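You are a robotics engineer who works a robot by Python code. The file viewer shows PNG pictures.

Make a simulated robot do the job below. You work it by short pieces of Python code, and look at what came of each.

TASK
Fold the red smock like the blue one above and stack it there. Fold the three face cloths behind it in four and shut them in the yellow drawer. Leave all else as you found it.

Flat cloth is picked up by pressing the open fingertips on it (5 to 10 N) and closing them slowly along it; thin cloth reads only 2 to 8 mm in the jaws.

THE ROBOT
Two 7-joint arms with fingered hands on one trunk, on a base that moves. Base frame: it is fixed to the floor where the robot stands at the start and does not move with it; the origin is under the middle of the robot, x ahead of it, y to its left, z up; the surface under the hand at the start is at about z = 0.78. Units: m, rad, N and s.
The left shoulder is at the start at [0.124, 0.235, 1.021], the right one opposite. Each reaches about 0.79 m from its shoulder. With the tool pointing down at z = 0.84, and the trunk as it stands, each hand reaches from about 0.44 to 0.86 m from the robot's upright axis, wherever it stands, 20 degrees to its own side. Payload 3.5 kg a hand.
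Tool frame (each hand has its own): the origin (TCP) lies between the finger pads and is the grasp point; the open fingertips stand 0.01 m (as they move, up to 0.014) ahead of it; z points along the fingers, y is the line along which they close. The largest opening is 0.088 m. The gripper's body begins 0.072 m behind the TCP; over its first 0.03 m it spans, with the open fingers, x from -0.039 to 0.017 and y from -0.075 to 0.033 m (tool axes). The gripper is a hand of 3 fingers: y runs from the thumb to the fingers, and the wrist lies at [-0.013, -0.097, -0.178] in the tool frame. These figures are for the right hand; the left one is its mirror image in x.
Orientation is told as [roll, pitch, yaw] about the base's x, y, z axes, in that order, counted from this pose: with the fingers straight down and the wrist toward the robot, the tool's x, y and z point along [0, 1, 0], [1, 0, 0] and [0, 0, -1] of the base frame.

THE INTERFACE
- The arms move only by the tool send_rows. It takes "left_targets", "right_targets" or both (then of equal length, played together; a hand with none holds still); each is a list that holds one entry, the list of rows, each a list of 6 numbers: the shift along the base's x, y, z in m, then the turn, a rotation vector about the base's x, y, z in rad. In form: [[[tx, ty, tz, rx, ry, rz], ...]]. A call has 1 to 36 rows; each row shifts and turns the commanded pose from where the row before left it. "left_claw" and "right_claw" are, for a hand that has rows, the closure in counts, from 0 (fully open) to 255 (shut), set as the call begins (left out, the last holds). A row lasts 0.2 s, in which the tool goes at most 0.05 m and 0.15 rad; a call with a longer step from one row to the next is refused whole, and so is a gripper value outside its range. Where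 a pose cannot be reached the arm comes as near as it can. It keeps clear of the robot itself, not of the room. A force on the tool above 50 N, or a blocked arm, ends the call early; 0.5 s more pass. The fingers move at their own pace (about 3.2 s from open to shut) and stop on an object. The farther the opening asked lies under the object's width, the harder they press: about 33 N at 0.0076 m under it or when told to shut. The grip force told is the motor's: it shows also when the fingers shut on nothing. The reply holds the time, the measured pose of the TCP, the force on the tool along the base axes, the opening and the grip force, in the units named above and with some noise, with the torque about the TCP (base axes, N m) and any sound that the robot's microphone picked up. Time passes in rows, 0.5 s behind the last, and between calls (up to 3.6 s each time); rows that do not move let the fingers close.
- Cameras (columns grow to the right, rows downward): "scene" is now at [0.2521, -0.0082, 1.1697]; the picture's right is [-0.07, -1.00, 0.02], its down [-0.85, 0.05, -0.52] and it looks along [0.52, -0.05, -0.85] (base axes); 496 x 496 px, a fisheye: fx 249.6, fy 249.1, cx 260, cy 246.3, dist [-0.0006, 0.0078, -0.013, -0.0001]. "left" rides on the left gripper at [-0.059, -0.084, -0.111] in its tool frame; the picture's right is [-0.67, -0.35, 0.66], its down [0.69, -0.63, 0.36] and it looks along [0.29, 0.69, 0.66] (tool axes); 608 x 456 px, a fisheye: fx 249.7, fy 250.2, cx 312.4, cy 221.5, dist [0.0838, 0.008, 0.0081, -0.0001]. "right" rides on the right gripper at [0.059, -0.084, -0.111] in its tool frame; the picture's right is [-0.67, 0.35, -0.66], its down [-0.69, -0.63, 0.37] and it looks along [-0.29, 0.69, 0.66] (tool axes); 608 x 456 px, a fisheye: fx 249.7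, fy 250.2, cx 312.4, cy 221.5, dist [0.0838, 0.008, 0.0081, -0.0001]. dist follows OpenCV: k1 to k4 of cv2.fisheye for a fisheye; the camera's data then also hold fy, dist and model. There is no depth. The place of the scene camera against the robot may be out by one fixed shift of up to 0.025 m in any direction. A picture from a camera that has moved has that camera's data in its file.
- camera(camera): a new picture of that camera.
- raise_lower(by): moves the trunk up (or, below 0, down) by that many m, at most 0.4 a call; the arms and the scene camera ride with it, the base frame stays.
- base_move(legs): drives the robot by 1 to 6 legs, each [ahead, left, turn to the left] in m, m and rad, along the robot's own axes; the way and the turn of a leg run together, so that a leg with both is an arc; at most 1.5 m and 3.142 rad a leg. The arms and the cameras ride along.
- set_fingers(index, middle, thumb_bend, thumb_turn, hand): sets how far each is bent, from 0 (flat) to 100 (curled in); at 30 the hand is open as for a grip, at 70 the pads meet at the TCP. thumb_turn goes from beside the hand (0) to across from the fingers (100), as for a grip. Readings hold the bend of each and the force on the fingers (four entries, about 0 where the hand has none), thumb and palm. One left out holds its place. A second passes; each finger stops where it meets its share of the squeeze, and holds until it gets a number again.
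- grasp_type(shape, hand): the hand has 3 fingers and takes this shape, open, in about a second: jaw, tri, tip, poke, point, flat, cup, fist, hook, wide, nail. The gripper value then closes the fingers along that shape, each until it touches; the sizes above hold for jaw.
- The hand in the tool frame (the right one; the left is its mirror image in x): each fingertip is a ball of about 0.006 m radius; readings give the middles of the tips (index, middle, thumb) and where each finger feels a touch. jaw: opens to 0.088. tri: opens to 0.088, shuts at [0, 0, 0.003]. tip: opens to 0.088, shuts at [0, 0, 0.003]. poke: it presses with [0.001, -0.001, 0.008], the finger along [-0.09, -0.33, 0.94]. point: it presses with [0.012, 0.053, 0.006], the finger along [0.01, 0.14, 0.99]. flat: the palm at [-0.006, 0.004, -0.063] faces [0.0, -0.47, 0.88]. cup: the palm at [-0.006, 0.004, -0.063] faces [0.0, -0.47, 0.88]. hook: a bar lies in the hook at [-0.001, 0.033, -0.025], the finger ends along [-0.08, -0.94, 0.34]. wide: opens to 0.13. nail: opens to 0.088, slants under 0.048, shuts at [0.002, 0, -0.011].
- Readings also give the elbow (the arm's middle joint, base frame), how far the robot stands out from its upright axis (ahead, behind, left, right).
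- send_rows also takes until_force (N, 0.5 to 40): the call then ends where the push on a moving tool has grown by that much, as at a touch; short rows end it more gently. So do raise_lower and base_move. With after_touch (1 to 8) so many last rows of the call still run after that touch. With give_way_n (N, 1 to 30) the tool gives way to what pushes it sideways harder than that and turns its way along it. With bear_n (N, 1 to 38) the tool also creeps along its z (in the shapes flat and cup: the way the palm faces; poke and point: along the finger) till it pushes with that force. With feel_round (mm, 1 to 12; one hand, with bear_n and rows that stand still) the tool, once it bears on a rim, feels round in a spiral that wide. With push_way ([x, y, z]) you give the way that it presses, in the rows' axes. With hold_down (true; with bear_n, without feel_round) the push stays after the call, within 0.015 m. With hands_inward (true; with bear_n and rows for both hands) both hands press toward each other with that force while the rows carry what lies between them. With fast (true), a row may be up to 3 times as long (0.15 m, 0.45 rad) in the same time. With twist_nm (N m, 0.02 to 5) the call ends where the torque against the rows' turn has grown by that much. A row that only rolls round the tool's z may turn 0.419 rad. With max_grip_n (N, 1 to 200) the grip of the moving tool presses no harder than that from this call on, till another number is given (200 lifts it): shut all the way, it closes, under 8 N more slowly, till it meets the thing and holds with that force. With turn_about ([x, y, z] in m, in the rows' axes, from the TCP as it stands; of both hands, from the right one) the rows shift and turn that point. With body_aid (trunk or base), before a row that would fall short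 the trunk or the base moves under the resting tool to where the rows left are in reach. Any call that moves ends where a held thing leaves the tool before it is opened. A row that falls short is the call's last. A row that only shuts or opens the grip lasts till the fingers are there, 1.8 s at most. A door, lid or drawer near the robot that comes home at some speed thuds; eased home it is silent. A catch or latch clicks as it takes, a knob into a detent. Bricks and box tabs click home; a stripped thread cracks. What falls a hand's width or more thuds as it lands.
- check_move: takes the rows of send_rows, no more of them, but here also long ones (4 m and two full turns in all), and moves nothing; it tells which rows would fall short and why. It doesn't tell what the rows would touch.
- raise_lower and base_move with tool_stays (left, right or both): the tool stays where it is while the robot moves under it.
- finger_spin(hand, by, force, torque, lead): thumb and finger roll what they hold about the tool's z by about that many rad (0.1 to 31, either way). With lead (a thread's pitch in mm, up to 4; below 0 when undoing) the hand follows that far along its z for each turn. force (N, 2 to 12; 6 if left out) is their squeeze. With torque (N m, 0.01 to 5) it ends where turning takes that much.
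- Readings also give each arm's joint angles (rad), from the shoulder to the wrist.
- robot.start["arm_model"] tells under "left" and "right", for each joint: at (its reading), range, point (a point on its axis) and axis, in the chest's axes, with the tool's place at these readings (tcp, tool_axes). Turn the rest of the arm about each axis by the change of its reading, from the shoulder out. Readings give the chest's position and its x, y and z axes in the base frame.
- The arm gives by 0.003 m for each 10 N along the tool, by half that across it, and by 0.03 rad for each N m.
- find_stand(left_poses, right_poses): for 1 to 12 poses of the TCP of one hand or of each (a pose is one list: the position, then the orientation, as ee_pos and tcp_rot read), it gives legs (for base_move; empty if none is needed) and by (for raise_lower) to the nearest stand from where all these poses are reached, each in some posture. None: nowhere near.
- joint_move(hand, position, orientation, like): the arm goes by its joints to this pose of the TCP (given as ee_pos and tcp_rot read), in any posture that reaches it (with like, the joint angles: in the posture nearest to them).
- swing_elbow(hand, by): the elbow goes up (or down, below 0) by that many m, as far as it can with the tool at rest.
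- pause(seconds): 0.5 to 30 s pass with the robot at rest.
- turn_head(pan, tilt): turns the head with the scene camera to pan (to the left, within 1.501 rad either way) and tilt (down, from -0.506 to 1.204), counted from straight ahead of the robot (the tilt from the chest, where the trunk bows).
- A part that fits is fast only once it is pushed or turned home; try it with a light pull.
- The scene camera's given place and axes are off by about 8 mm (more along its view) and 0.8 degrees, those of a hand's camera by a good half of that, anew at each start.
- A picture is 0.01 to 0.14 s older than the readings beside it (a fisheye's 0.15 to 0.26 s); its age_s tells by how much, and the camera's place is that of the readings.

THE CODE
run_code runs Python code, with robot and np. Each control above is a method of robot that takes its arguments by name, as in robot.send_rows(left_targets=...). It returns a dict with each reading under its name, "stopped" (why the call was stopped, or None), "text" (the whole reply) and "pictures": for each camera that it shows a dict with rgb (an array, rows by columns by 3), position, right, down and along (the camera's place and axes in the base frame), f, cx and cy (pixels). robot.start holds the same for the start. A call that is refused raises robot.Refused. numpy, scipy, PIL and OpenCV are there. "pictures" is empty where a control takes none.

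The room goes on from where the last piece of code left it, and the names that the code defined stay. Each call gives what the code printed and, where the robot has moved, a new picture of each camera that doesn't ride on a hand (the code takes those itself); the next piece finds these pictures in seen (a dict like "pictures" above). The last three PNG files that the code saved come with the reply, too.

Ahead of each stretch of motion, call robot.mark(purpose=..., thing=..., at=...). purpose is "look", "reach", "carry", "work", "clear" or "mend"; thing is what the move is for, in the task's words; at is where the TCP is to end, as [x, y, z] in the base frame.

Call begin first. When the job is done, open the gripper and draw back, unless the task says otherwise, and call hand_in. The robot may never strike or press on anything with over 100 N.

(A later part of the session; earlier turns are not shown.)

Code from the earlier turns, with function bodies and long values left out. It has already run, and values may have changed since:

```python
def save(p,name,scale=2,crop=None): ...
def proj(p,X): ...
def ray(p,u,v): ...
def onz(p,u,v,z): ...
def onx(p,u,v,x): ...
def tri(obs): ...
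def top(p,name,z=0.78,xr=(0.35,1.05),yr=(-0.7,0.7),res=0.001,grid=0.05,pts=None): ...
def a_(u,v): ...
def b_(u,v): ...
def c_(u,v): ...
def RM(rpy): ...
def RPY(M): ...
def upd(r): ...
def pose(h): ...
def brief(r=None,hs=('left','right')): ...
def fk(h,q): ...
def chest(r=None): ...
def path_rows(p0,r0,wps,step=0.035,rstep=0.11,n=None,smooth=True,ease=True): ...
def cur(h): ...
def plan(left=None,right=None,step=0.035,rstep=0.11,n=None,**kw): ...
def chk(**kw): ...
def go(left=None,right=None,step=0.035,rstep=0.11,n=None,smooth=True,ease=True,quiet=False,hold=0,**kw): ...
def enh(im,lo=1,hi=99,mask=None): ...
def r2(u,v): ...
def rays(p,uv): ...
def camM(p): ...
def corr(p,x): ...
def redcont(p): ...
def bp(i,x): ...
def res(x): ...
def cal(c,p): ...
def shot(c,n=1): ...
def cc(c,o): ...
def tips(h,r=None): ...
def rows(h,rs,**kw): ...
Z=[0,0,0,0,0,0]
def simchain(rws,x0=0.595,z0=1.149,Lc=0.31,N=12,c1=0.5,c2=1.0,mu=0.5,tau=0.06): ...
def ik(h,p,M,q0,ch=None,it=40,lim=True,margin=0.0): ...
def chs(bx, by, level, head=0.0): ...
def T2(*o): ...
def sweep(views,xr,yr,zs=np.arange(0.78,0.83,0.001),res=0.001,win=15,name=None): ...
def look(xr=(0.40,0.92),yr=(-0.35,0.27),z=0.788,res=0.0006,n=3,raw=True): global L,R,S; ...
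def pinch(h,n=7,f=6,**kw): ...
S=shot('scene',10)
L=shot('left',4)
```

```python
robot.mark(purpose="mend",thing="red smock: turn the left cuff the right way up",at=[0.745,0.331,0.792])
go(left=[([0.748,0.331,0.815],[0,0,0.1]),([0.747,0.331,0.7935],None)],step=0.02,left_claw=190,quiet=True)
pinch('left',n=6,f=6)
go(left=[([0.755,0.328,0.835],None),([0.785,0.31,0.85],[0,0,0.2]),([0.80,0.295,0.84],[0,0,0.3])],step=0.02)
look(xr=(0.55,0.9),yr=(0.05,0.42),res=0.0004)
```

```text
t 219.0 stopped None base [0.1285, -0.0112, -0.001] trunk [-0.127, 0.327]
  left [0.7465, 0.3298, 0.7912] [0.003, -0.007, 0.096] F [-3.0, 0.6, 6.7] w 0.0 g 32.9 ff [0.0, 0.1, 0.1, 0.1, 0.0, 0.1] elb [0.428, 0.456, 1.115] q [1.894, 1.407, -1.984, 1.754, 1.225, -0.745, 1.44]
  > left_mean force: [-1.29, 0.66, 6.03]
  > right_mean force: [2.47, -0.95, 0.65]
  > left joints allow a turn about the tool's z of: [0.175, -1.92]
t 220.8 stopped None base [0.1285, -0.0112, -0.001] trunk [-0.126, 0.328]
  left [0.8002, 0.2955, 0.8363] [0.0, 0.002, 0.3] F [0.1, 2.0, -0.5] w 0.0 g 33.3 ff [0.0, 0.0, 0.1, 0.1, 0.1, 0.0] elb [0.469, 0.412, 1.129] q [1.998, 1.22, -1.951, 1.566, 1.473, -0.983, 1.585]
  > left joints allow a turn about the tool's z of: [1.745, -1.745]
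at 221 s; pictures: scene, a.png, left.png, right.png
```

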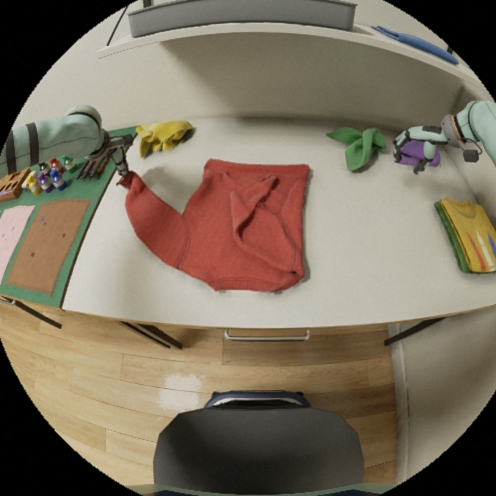

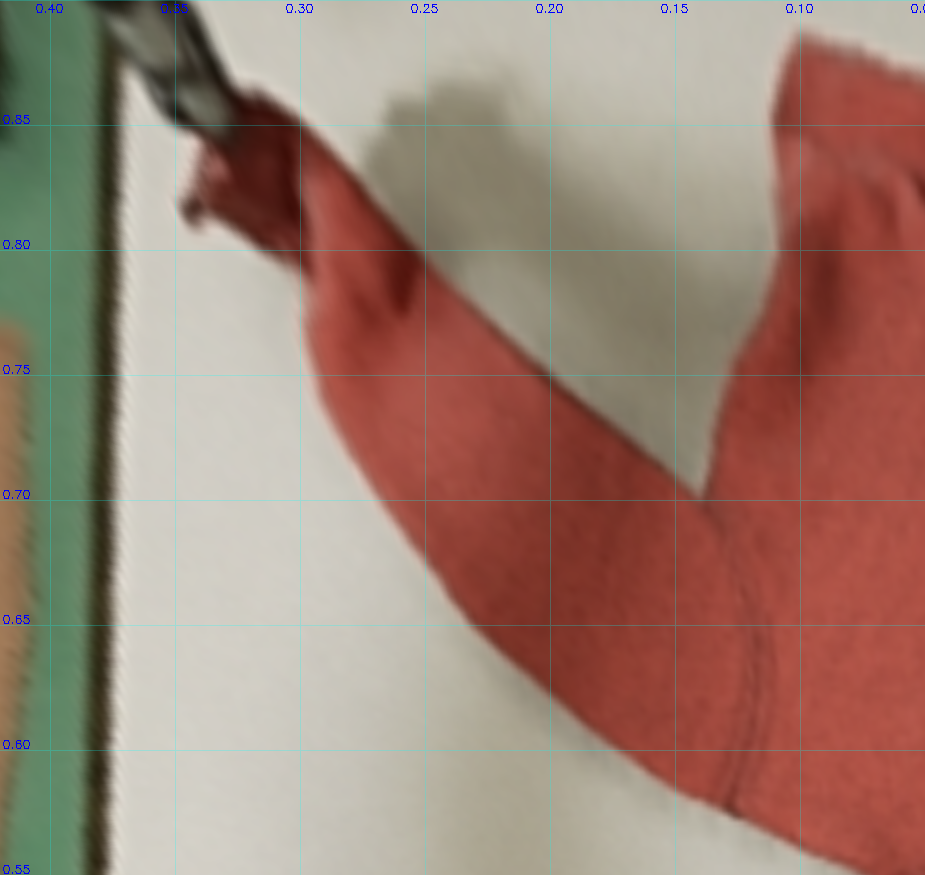

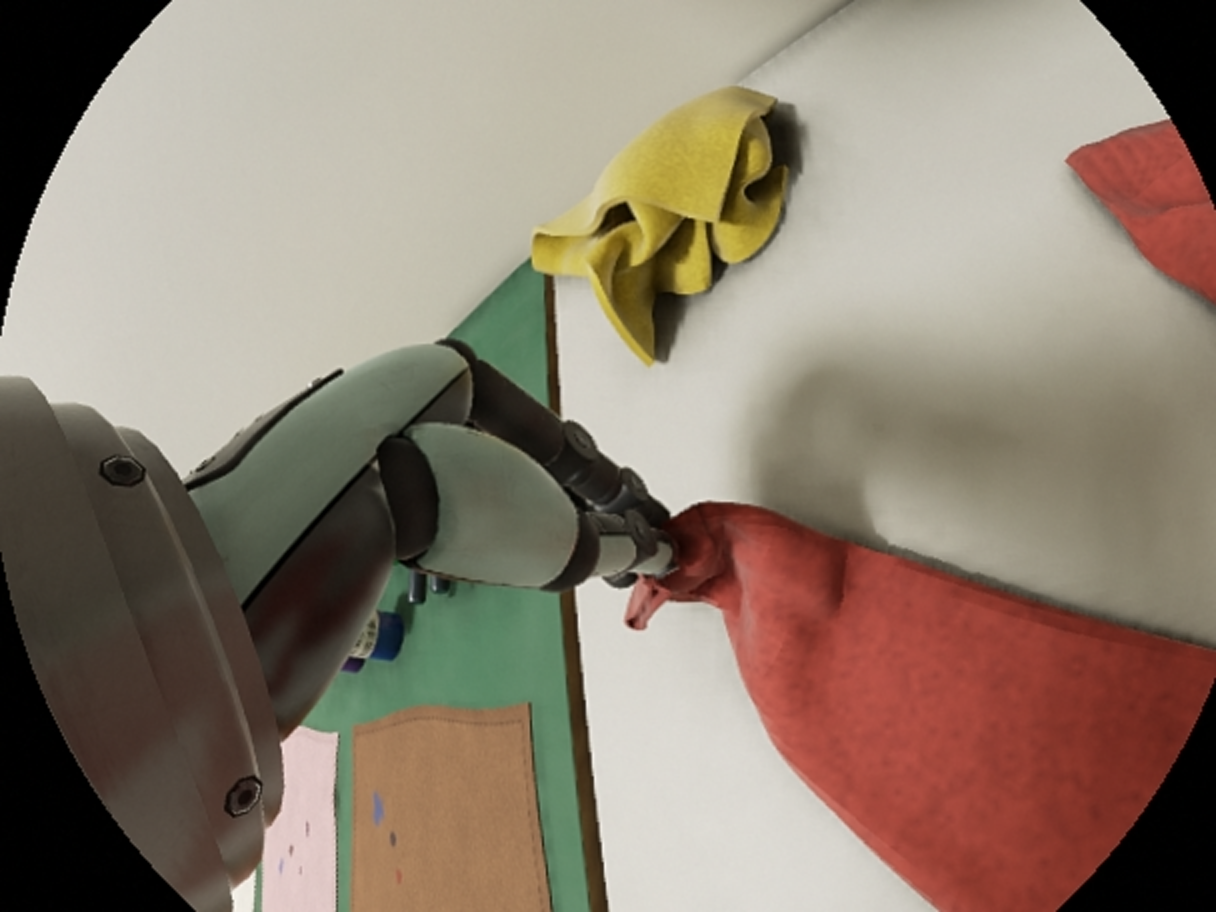

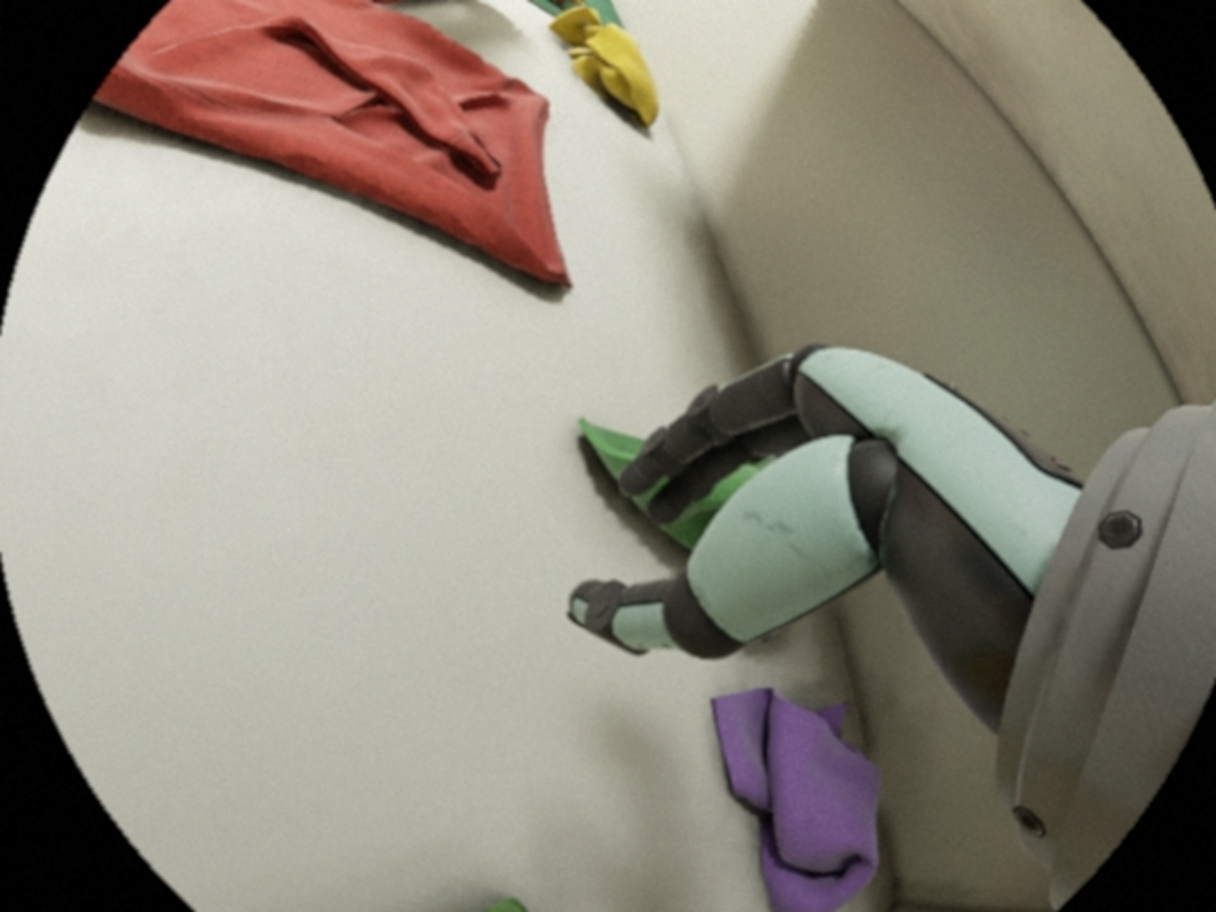

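```python
robot.mark(purpose="work",thing="red smock: fold the left side and sleeve in",at=[0.775,-0.09,0.885])
kw=dict(left=[([0.79,0.235,0.895],[0,0,0.3]),([0.775,0.13,0.955],[0,0,0.25]),([0.77,0.03,0.955],[0,0,0.15]),([0.768,-0.075,0.89],[0,0,0.05])])
t=chk(**kw)
if 'every row is in reach' in t:
    go(**kw,step=0.025)
    look(yr=(-0.3,0.25),res=0.0005)
```

```text
every row is in reach
left fingertips at the last pose, as now bent (base frame): [[0.772, -0.08, 0.885], [0.762, -0.066, 0.89], [0.762, -0.076, 0.885]]
t 225.2 stopped None base [0.1285, -0.0112, -0.001] trunk [-0.126, 0.328]
  left [0.7676, -0.0755, 0.8893] [-0.002, 0.0, 0.054] F [-0.5, 0.5, -1.3] w 0.0 g 33.5 ff [0.0, 0.1, 0.0, 0.0, 0.1, 0.0] elb [0.528, 0.173, 1.151] q [2.217, 0.415, -1.827, 1.257, 1.772, -1.269, 1.84]
  > left joints allow a turn about the tool's z of: [1.745, -0.524]
at 226 s; pictures: scene, a.png, left.png, right.png
```

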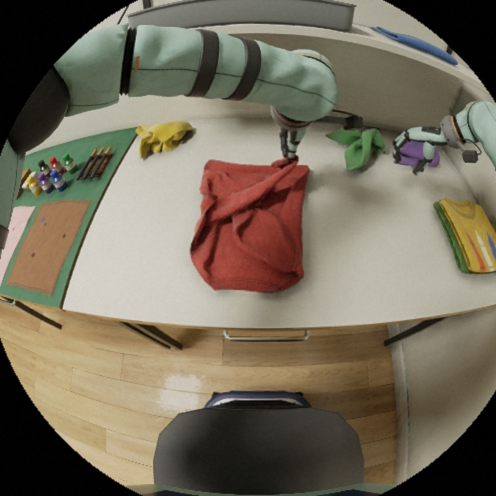

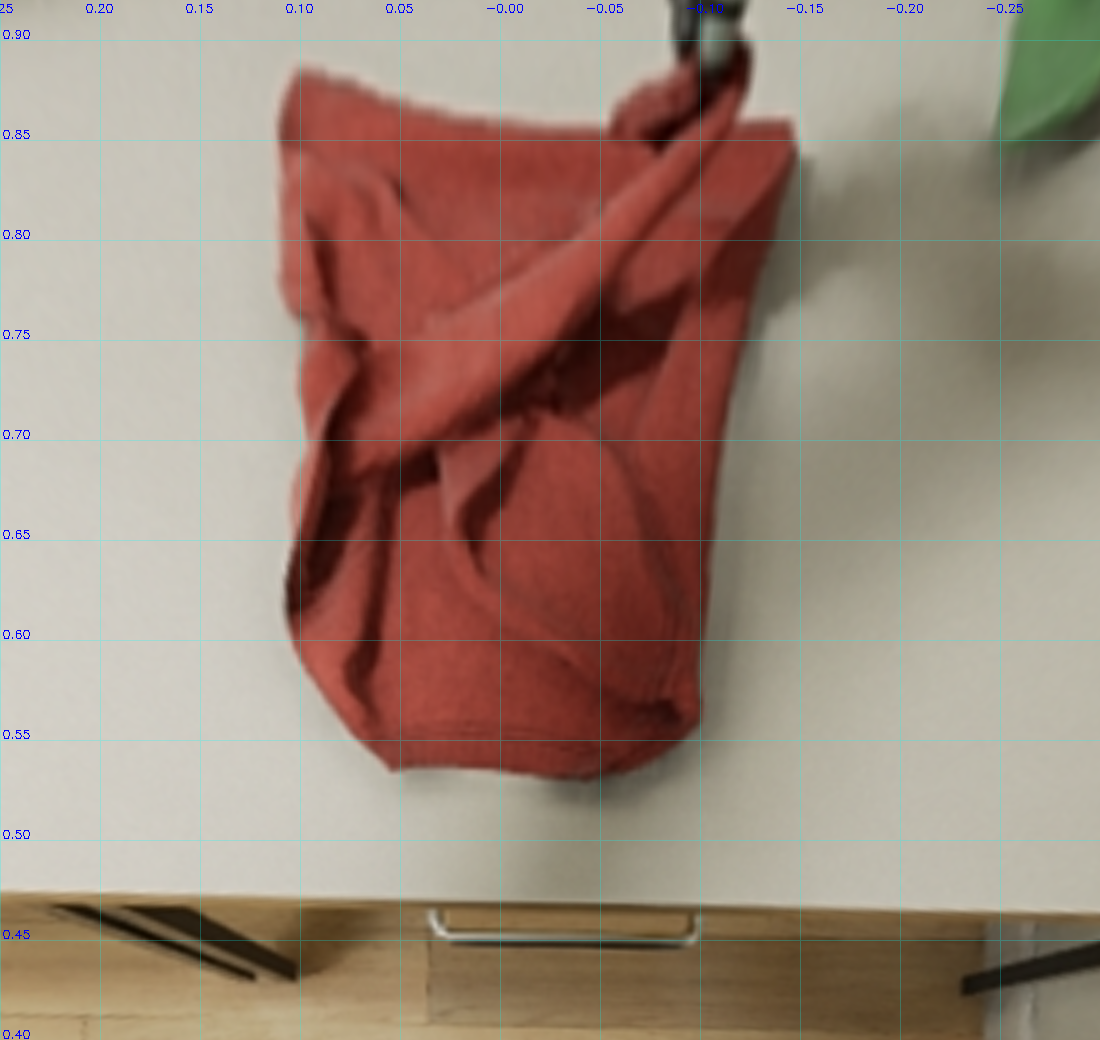

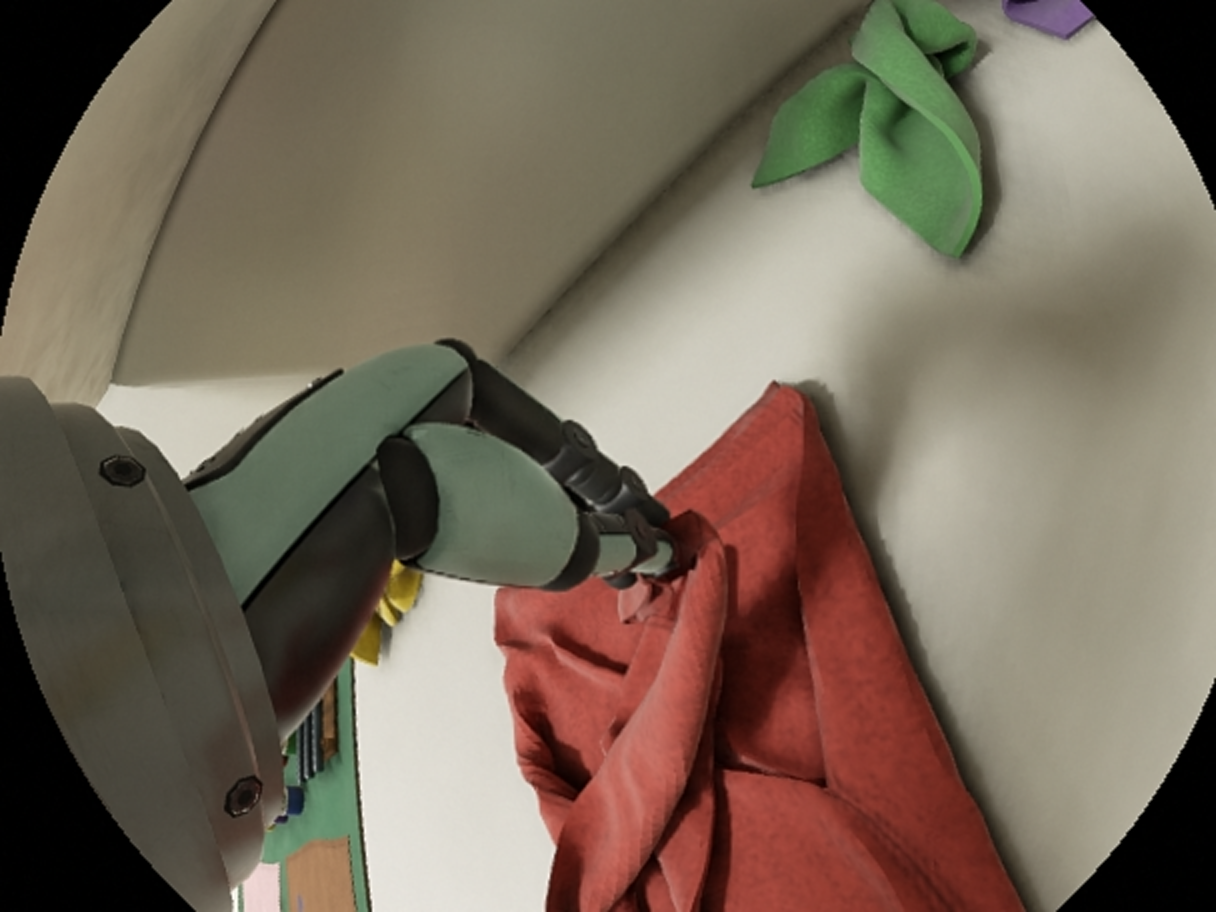

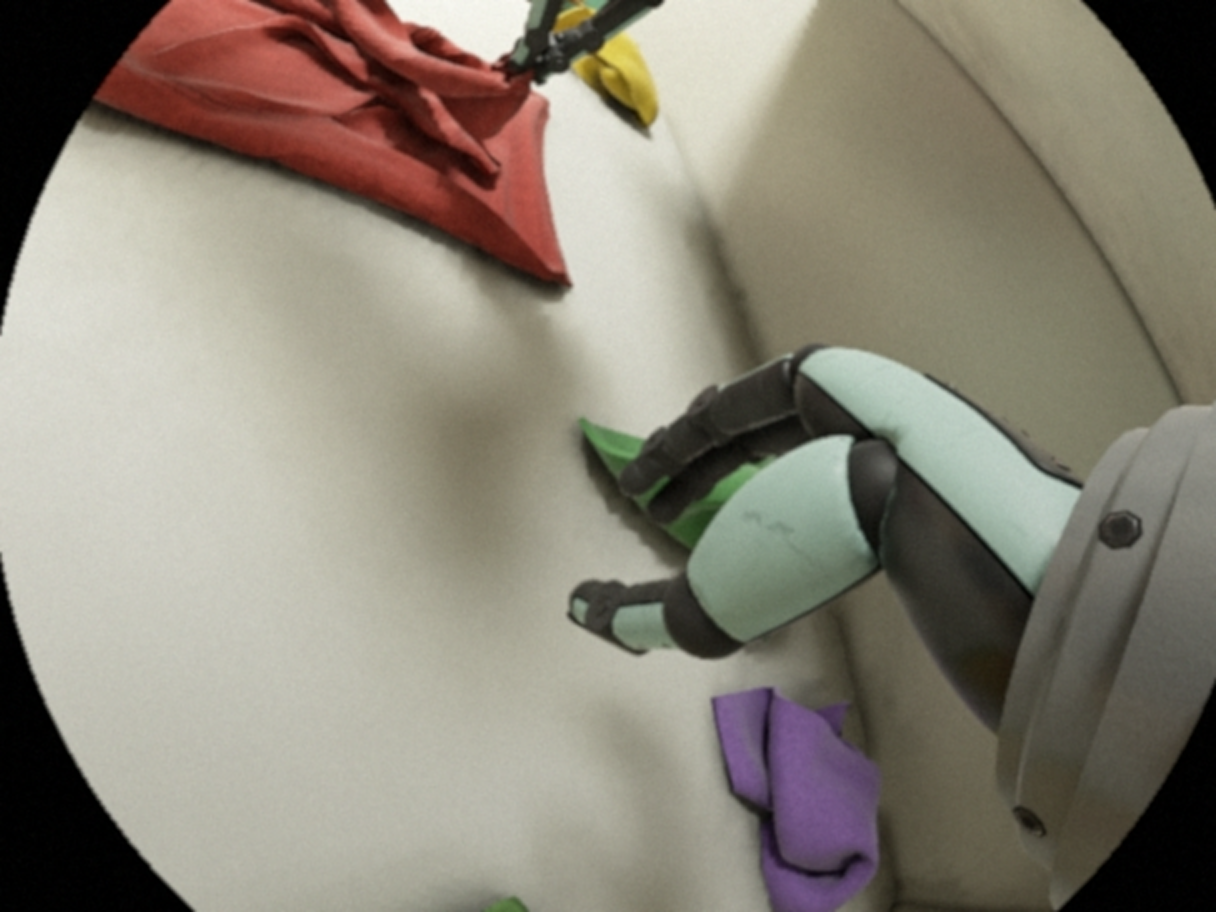

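```python
robot.mark(purpose="mend",thing="red smock: lay the left sleeve out flat",at=[0.815,0.31,0.80])
kw=dict(left=[([0.77,0.05,0.94],[0,0,0.05]),([0.775,0.20,0.92],[0,0,0.0]),([0.785,0.315,0.85],[0,0,-0.1]),([0.812,0.312,0.803],[0,0,-0.2])])
t=chk(**kw)
if 'every row is in reach' in t:
    go(**kw,step=0.03)
    look(xr=(0.5,0.9),yr=(-0.15,0.42),res=0.0005)
```

```text
every row is in reach
left fingertips at the last pose, as now bent (base frame): [[0.815, 0.306, 0.799], [0.808, 0.323, 0.804], [0.806, 0.312, 0.799]]
t 230.0 stopped None base [0.1285, -0.0112, -0.001] trunk [-0.126, 0.328]
  left [0.8118, 0.3127, 0.8032] [-0.002, -0.003, -0.195] F [-1.0, 0.6, -1.4] w 0.0 g 32.4 ff [0.0, 0.0, 0.1, 0.0, 0.0, 0.0] elb [0.461, 0.433, 1.089] q [1.765, 1.26, -1.773, 1.396, 1.724, -0.637, 0.604]
  > left joints allow a turn about the tool's z of: [0.0, -2.094]
at 230 s; pictures: scene, a.png, left.png, right.png
```

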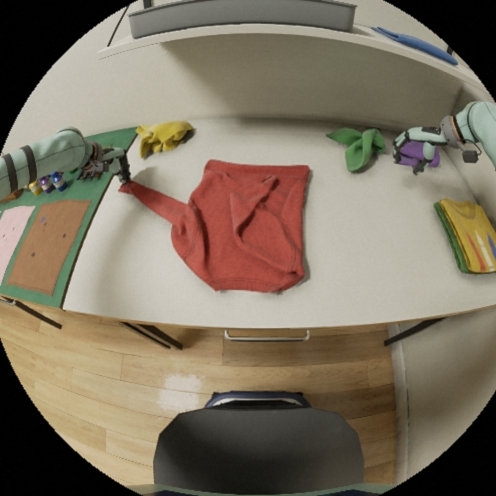

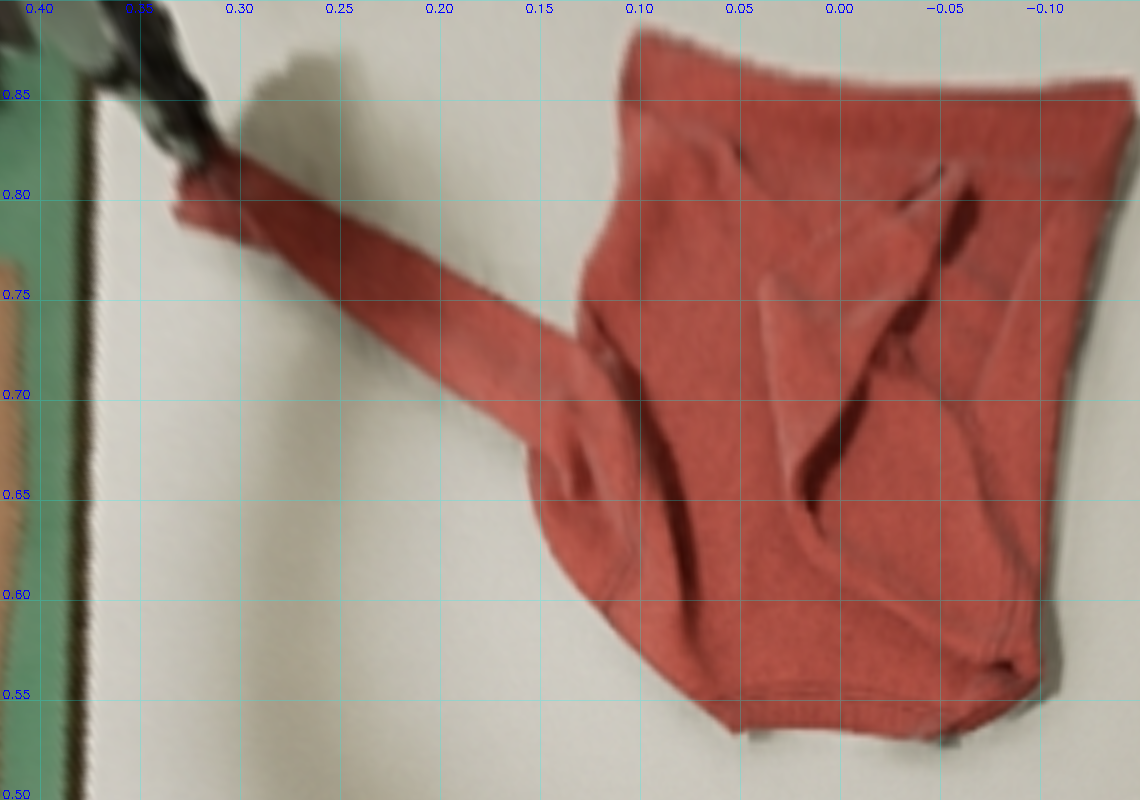

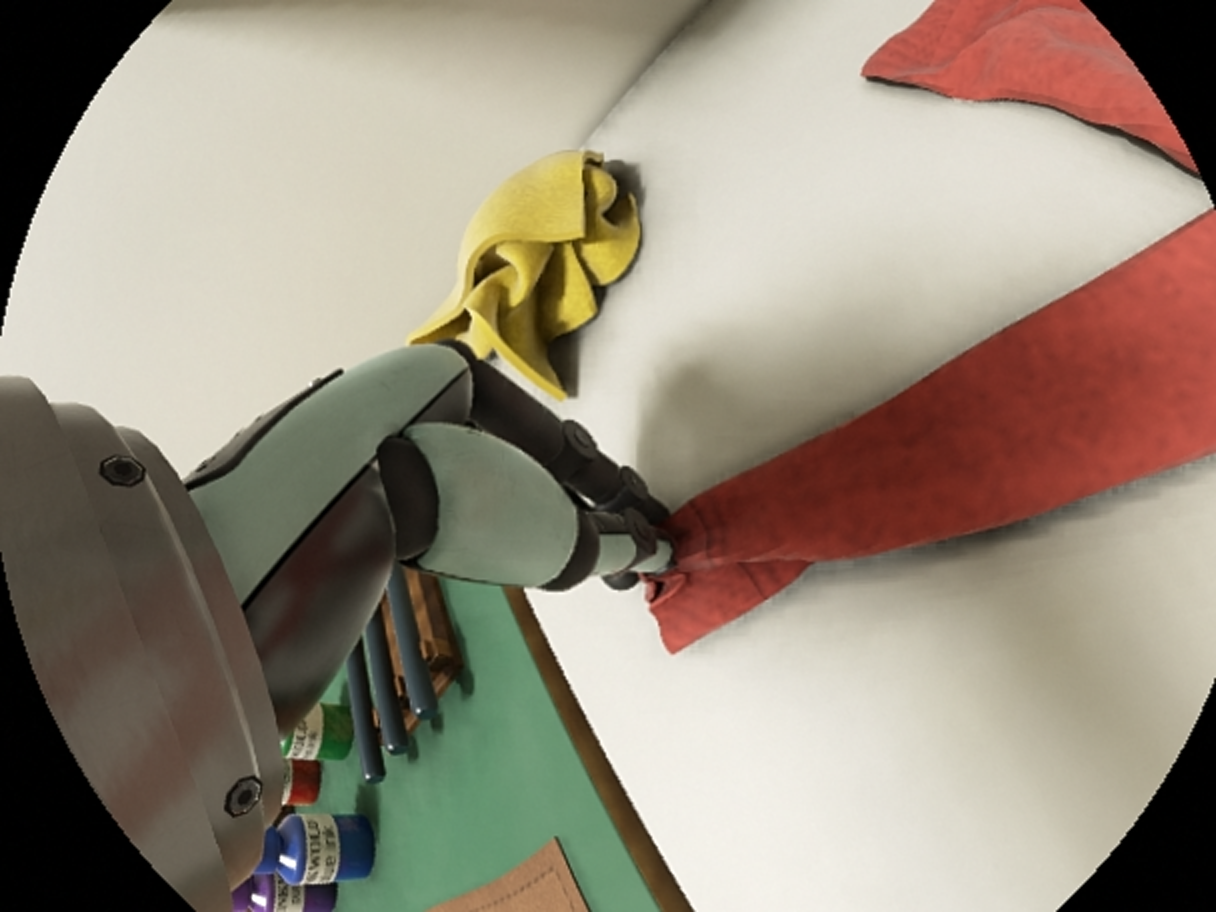

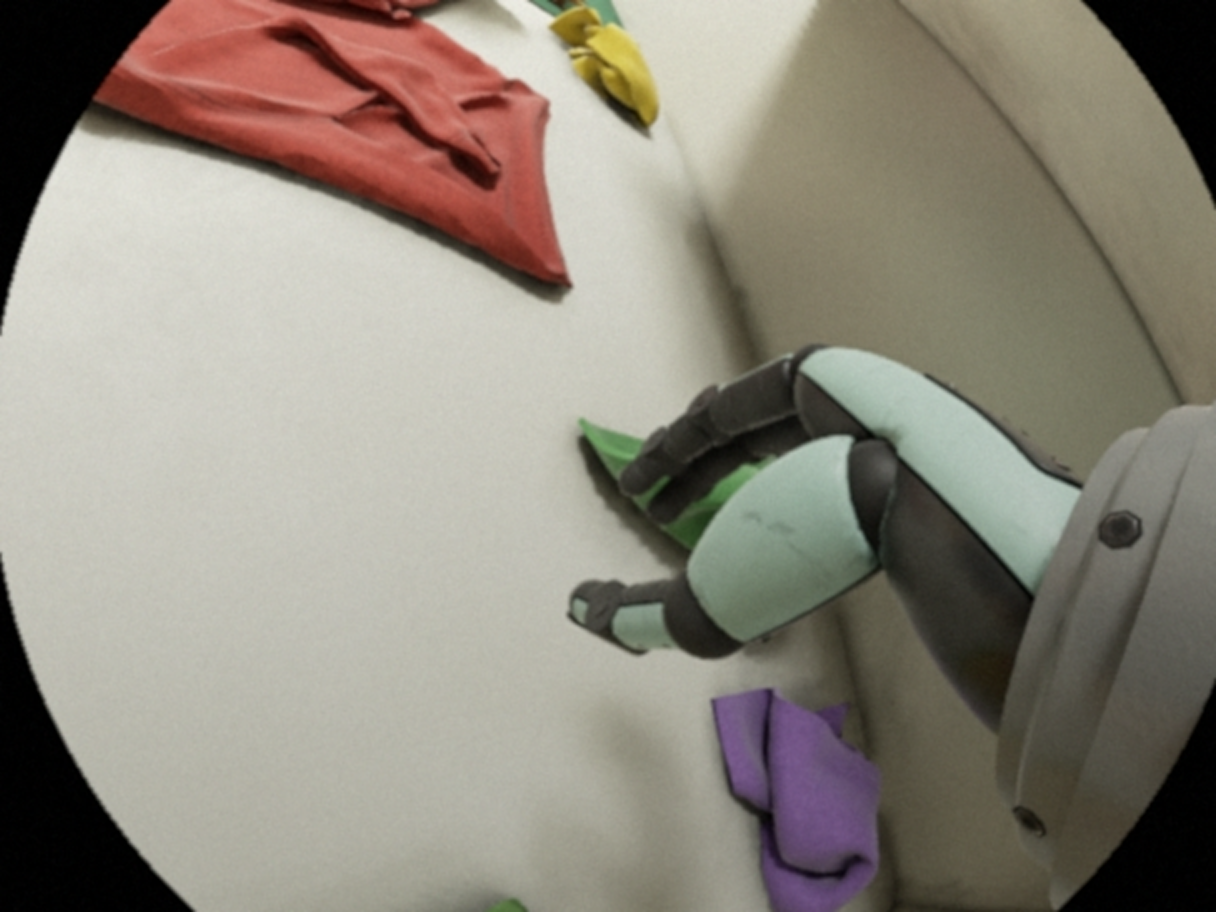

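```python
r=rows('left',[Z]*2,left_claw=140)
go(left=[([0.808,0.312,0.825],[0,0,-0.35])],step=0.02,quiet=True)
L=shot('left',2);S=shot('scene',3)
top(L,'a.png',z=0.787,xr=(0.7,0.88),yr=(0.2,0.38),res=0.00025,pts=tips('left'));save(L,'left.png',2)
```

```text
t 231.2 stopped None base [0.1285, -0.0112, -0.001] trunk [-0.126, 0.328]
  left [0.8119, 0.3128, 0.8032] [0.0, -0.003, -0.195] F [-1.0, 0.9, -1.2] w 0.041 g 0.0 ff [0.0, 0.0, 0.0, 0.1, 0.0, 0.0] elb [0.461, 0.433, 1.089] q [1.765, 1.26, -1.772, 1.396, 1.724, -0.637, 0.602]
  > left_mean force: [-1.04, 0.79, -1.28]
  > right_mean force: [2.57, 0.57, 0.39]
  > left joints allow a turn about the tool's z of: [0.0, -2.094]
at 232 s; pictures: scene, a.png, left.png
```

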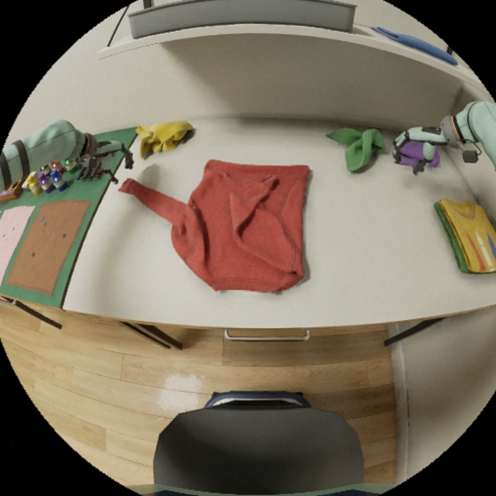

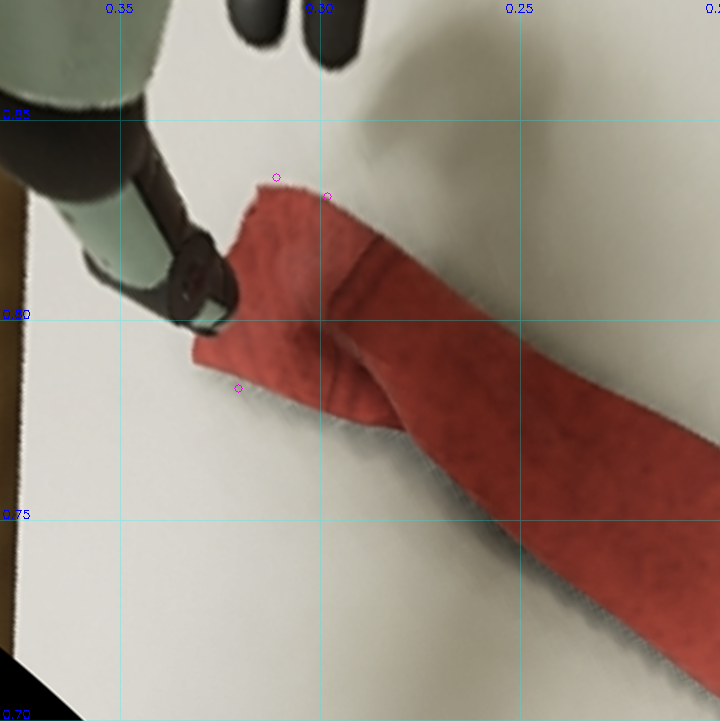

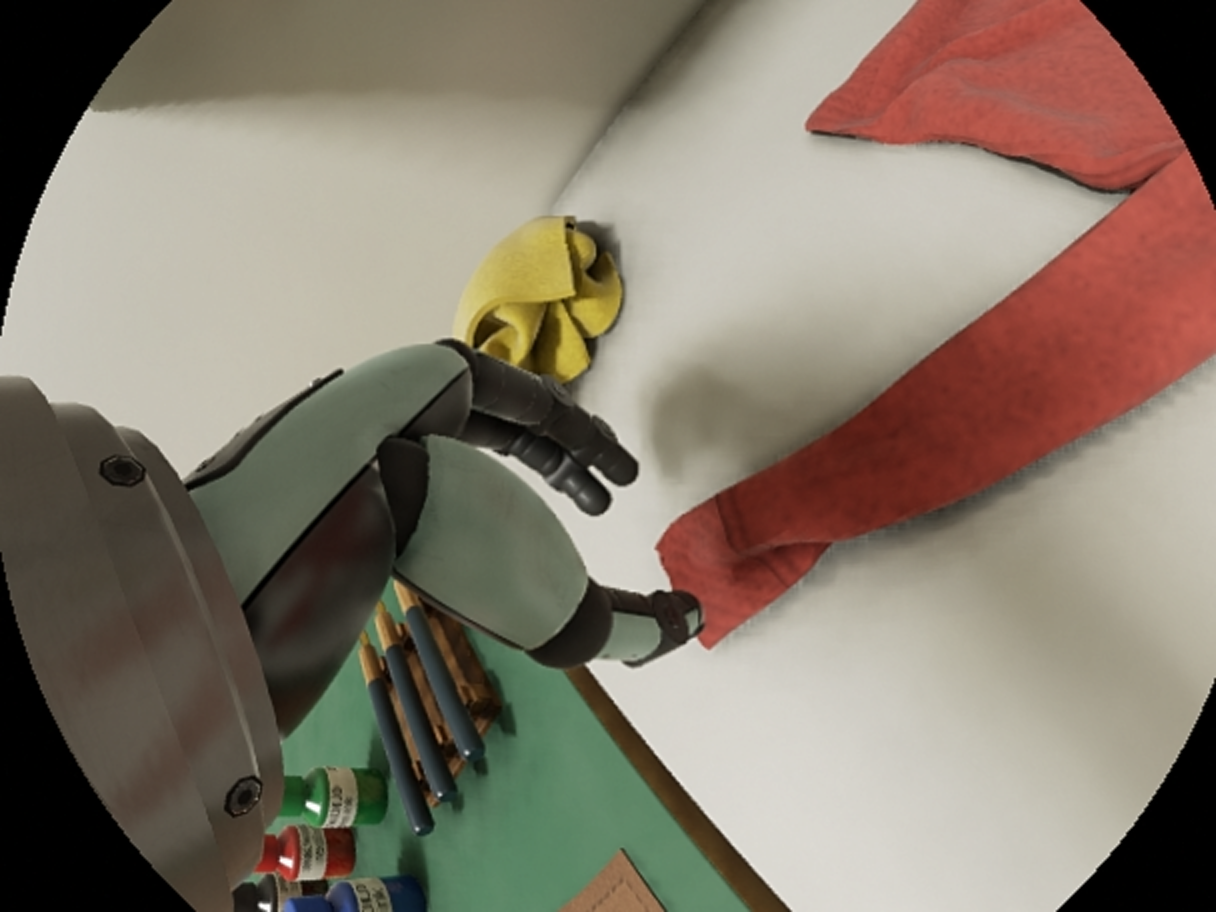

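```python
look((0.45,1.0),(-0.35,0.45),0.785,0.0008,3,False) if False else None
```

```text
at 232 s; pictures: none, as the robot has not moved
```

```python
look((0.45,1.05),(-0.3,0.45),0.786,0.0008,3,True)
brief()
```

```text
t 232.4 stopped None base [0.1285, -0.0112, -0.001] trunk [-0.126, 0.328]
  left [0.8079, 0.3115, 0.8253] [0.0, 0.002, -0.36] F [0.4, -1.1, -2.0] w 0.0408 g 0.0 ff [0.0, 0.1, 0.1, 0.1, 0.1, 0.1] elb [0.455, 0.438, 1.092] q [1.759, 1.293, -1.703, 1.372, 1.97, -0.691, 0.248]
  right [0.7599, -0.3299, 0.8899] [0.0, 0.0, 0.796] F [2.7, 0.6, 0.4] w 0.0332 g 0.1 ff [0.0, 0.0, 0.0, 0.0, 0.0, 0.0] elb [0.428, -0.479, 0.997] q [1.171, 1.189, -0.517, 1.401, 2.049, -1.504, 0.0]
  > left joints allow a turn about the tool's z of: [1.047, -2.269]
at 232 s; pictures: a.png, left.png, right.png
```

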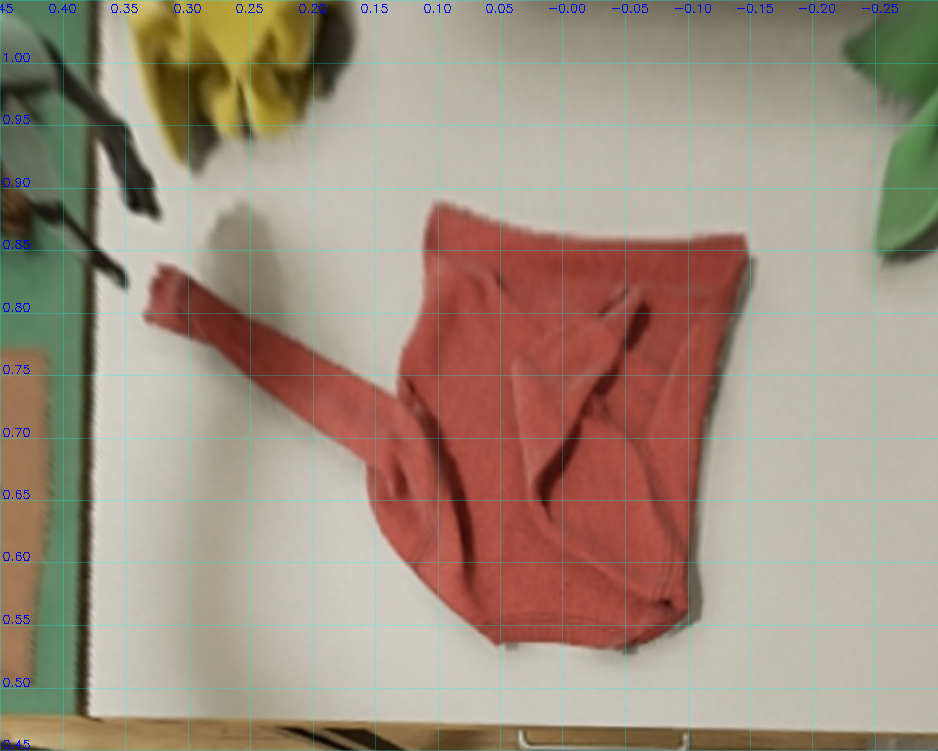

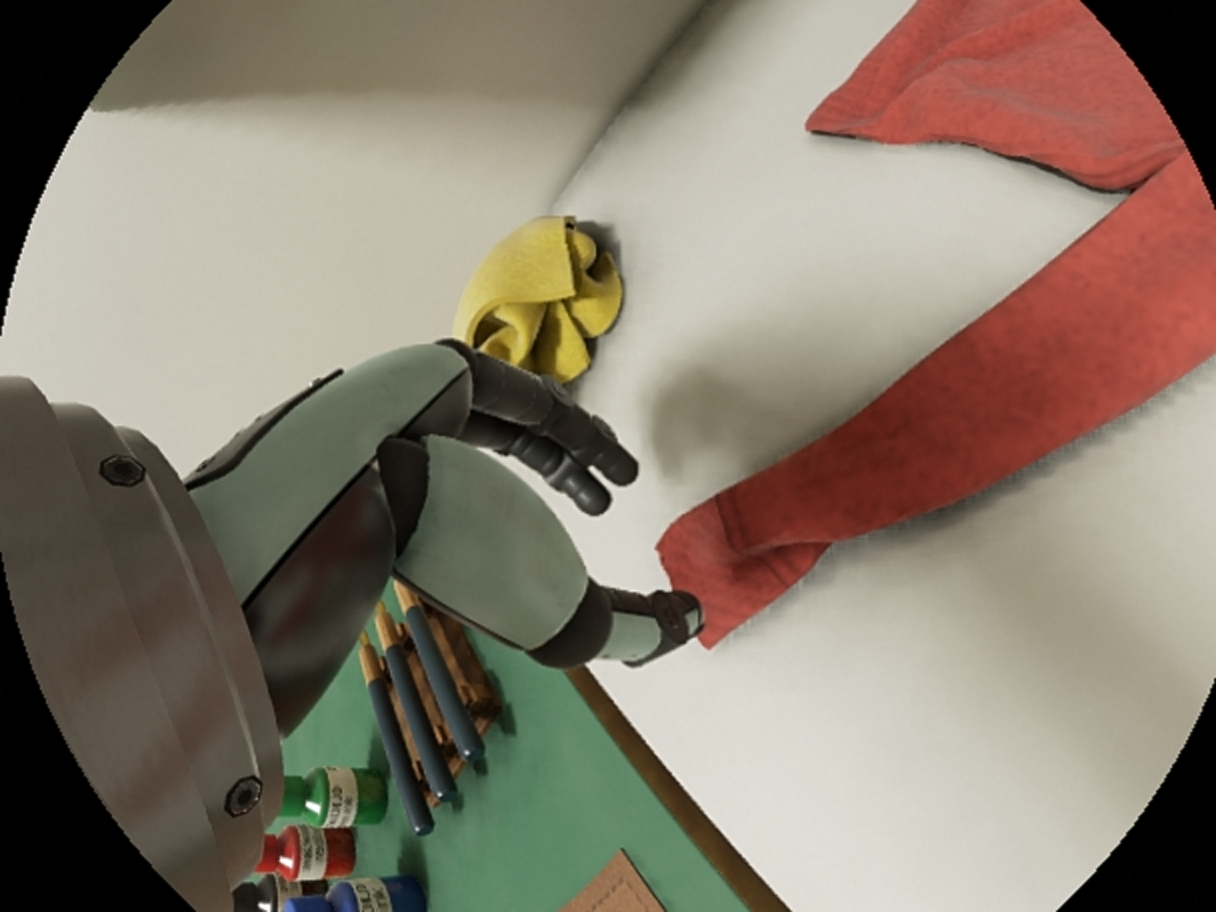

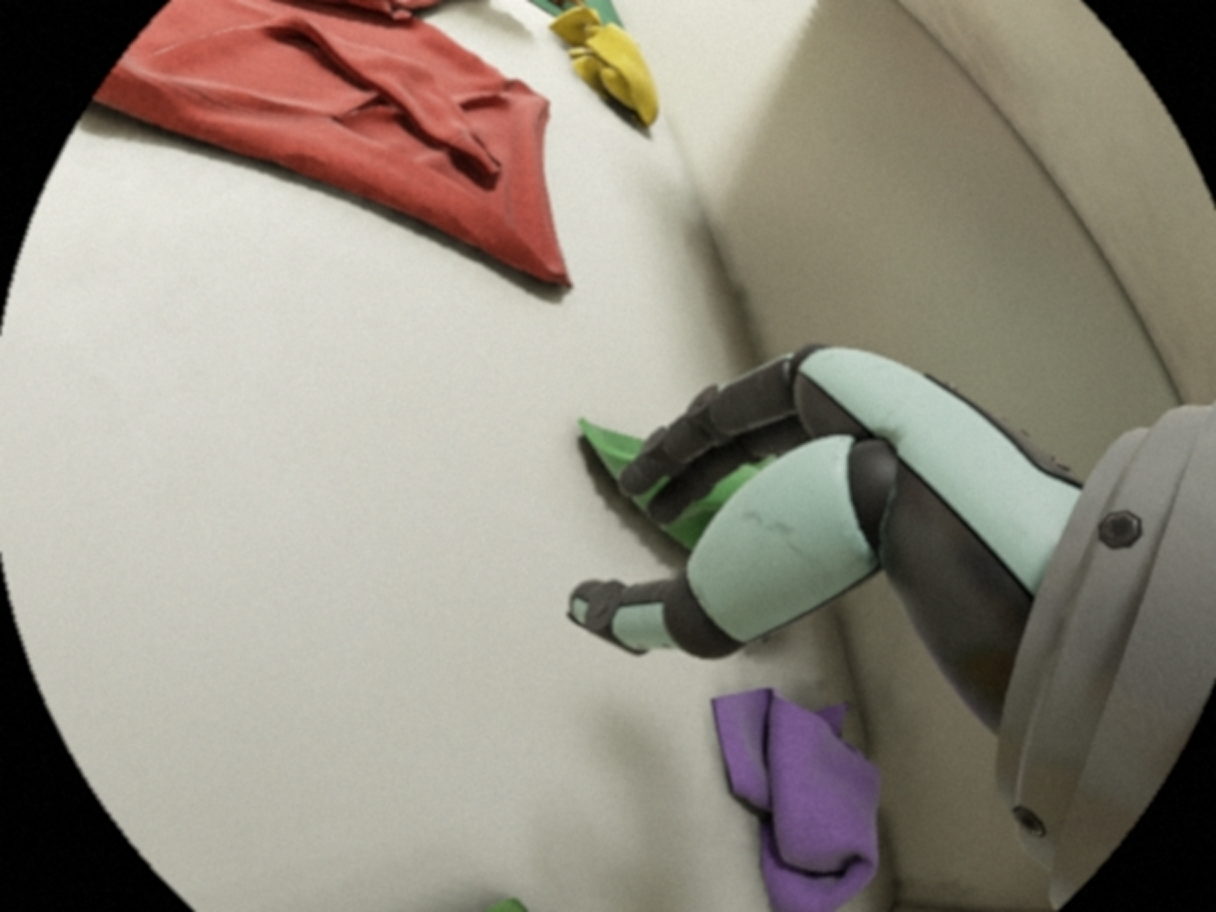

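```python
t=chk(left=[((0.807,0.312,0.7935),(0,0,-0.35)),((0.80,0.295,0.84),None),((0.77,0.25,0.92),(0,0,-0.35)),((0.74,0.14,1.01),(0,0,-0.45))])
if 'every row is in reach' in t:
    robot.mark(purpose='reach',thing='red smock, left cuff',at=[0.807,0.312,0.7935])
    go(left=[((0.807,0.312,0.7935),(0,0,-0.35))],step=0.02)
    pinch('left')
    robot.mark(purpose='work',thing='red smock, left sleeve',at=[0.74,0.14,1.01])
    go(left=[((0.80,0.295,0.84),None),((0.77,0.25,0.92),(0,0,-0.35)),((0.74,0.14,1.01),(0,0,-0.45))],step=0.03)
    look((0.45,1.05),(-0.3,0.45),0.786,0.0008,3,True)
```

```text
every row is in reach
left fingertips at the last pose, as now bent (base frame): [[0.762, 0.125, 1.007], [0.768, 0.137, 1.007], [0.716, 0.152, 1.008]]
t 233.4 stopped None base [0.1285, -0.0112, -0.001] trunk [-0.126, 0.328]
  left [0.8069, 0.3123, 0.7931] [-0.002, 0.002, -0.351] F [-0.3, 1.5, -1.1] w 0.0408 g 0.1 ff [0.0, 0.1, 0.0, 0.0, 0.1, 0.1] elb [0.459, 0.437, 1.077] q [1.698, 1.264, -1.709, 1.358, 1.916, -0.62, 0.255]
  > left joints allow a turn about the tool's z of: [1.047, 0.0]
t 238.4 stopped None base [0.1285, -0.0112, -0.001] trunk [-0.126, 0.328]
  left [0.8075, 0.3118, 0.7904] [0.0, 0.002, -0.351] F [-3.6, 1.6, 6.4] w 0.0 g 32.1 ff [0.1, 0.1, 0.0, 0.0, 0.0, 0.1] elb [0.461, 0.435, 1.074] q [1.686, 1.253, -1.698, 1.342, 1.918, -0.618, 0.244]
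  > left_mean force: [-3.01, 1.92, 5.9]
  > right_mean force: [1.57, -0.14, -0.42]
  > left joints allow a turn about the tool's z of: [0.873, 0.0]
t 241.7 stopped None base [0.1285, -0.0112, -0.001] trunk [-0.127, 0.327]
  left [0.7401, 0.141, 1.0064] [0.002, 0.002, -0.44] F [-0.5, 0.9, -1.9] w 0.0 g 32.7 ff [0.1, 0.1, 0.0, 0.1, 0.1, 0.0] elb [0.452, 0.399, 1.187] q [2.232, 1.239, -1.67, 1.71, 1.993, -1.124, 0.862]
  > left joints allow a turn about the tool's z of: [1.396, -1.92]
at 242 s; pictures: scene, a.png, left.png, right.png
```

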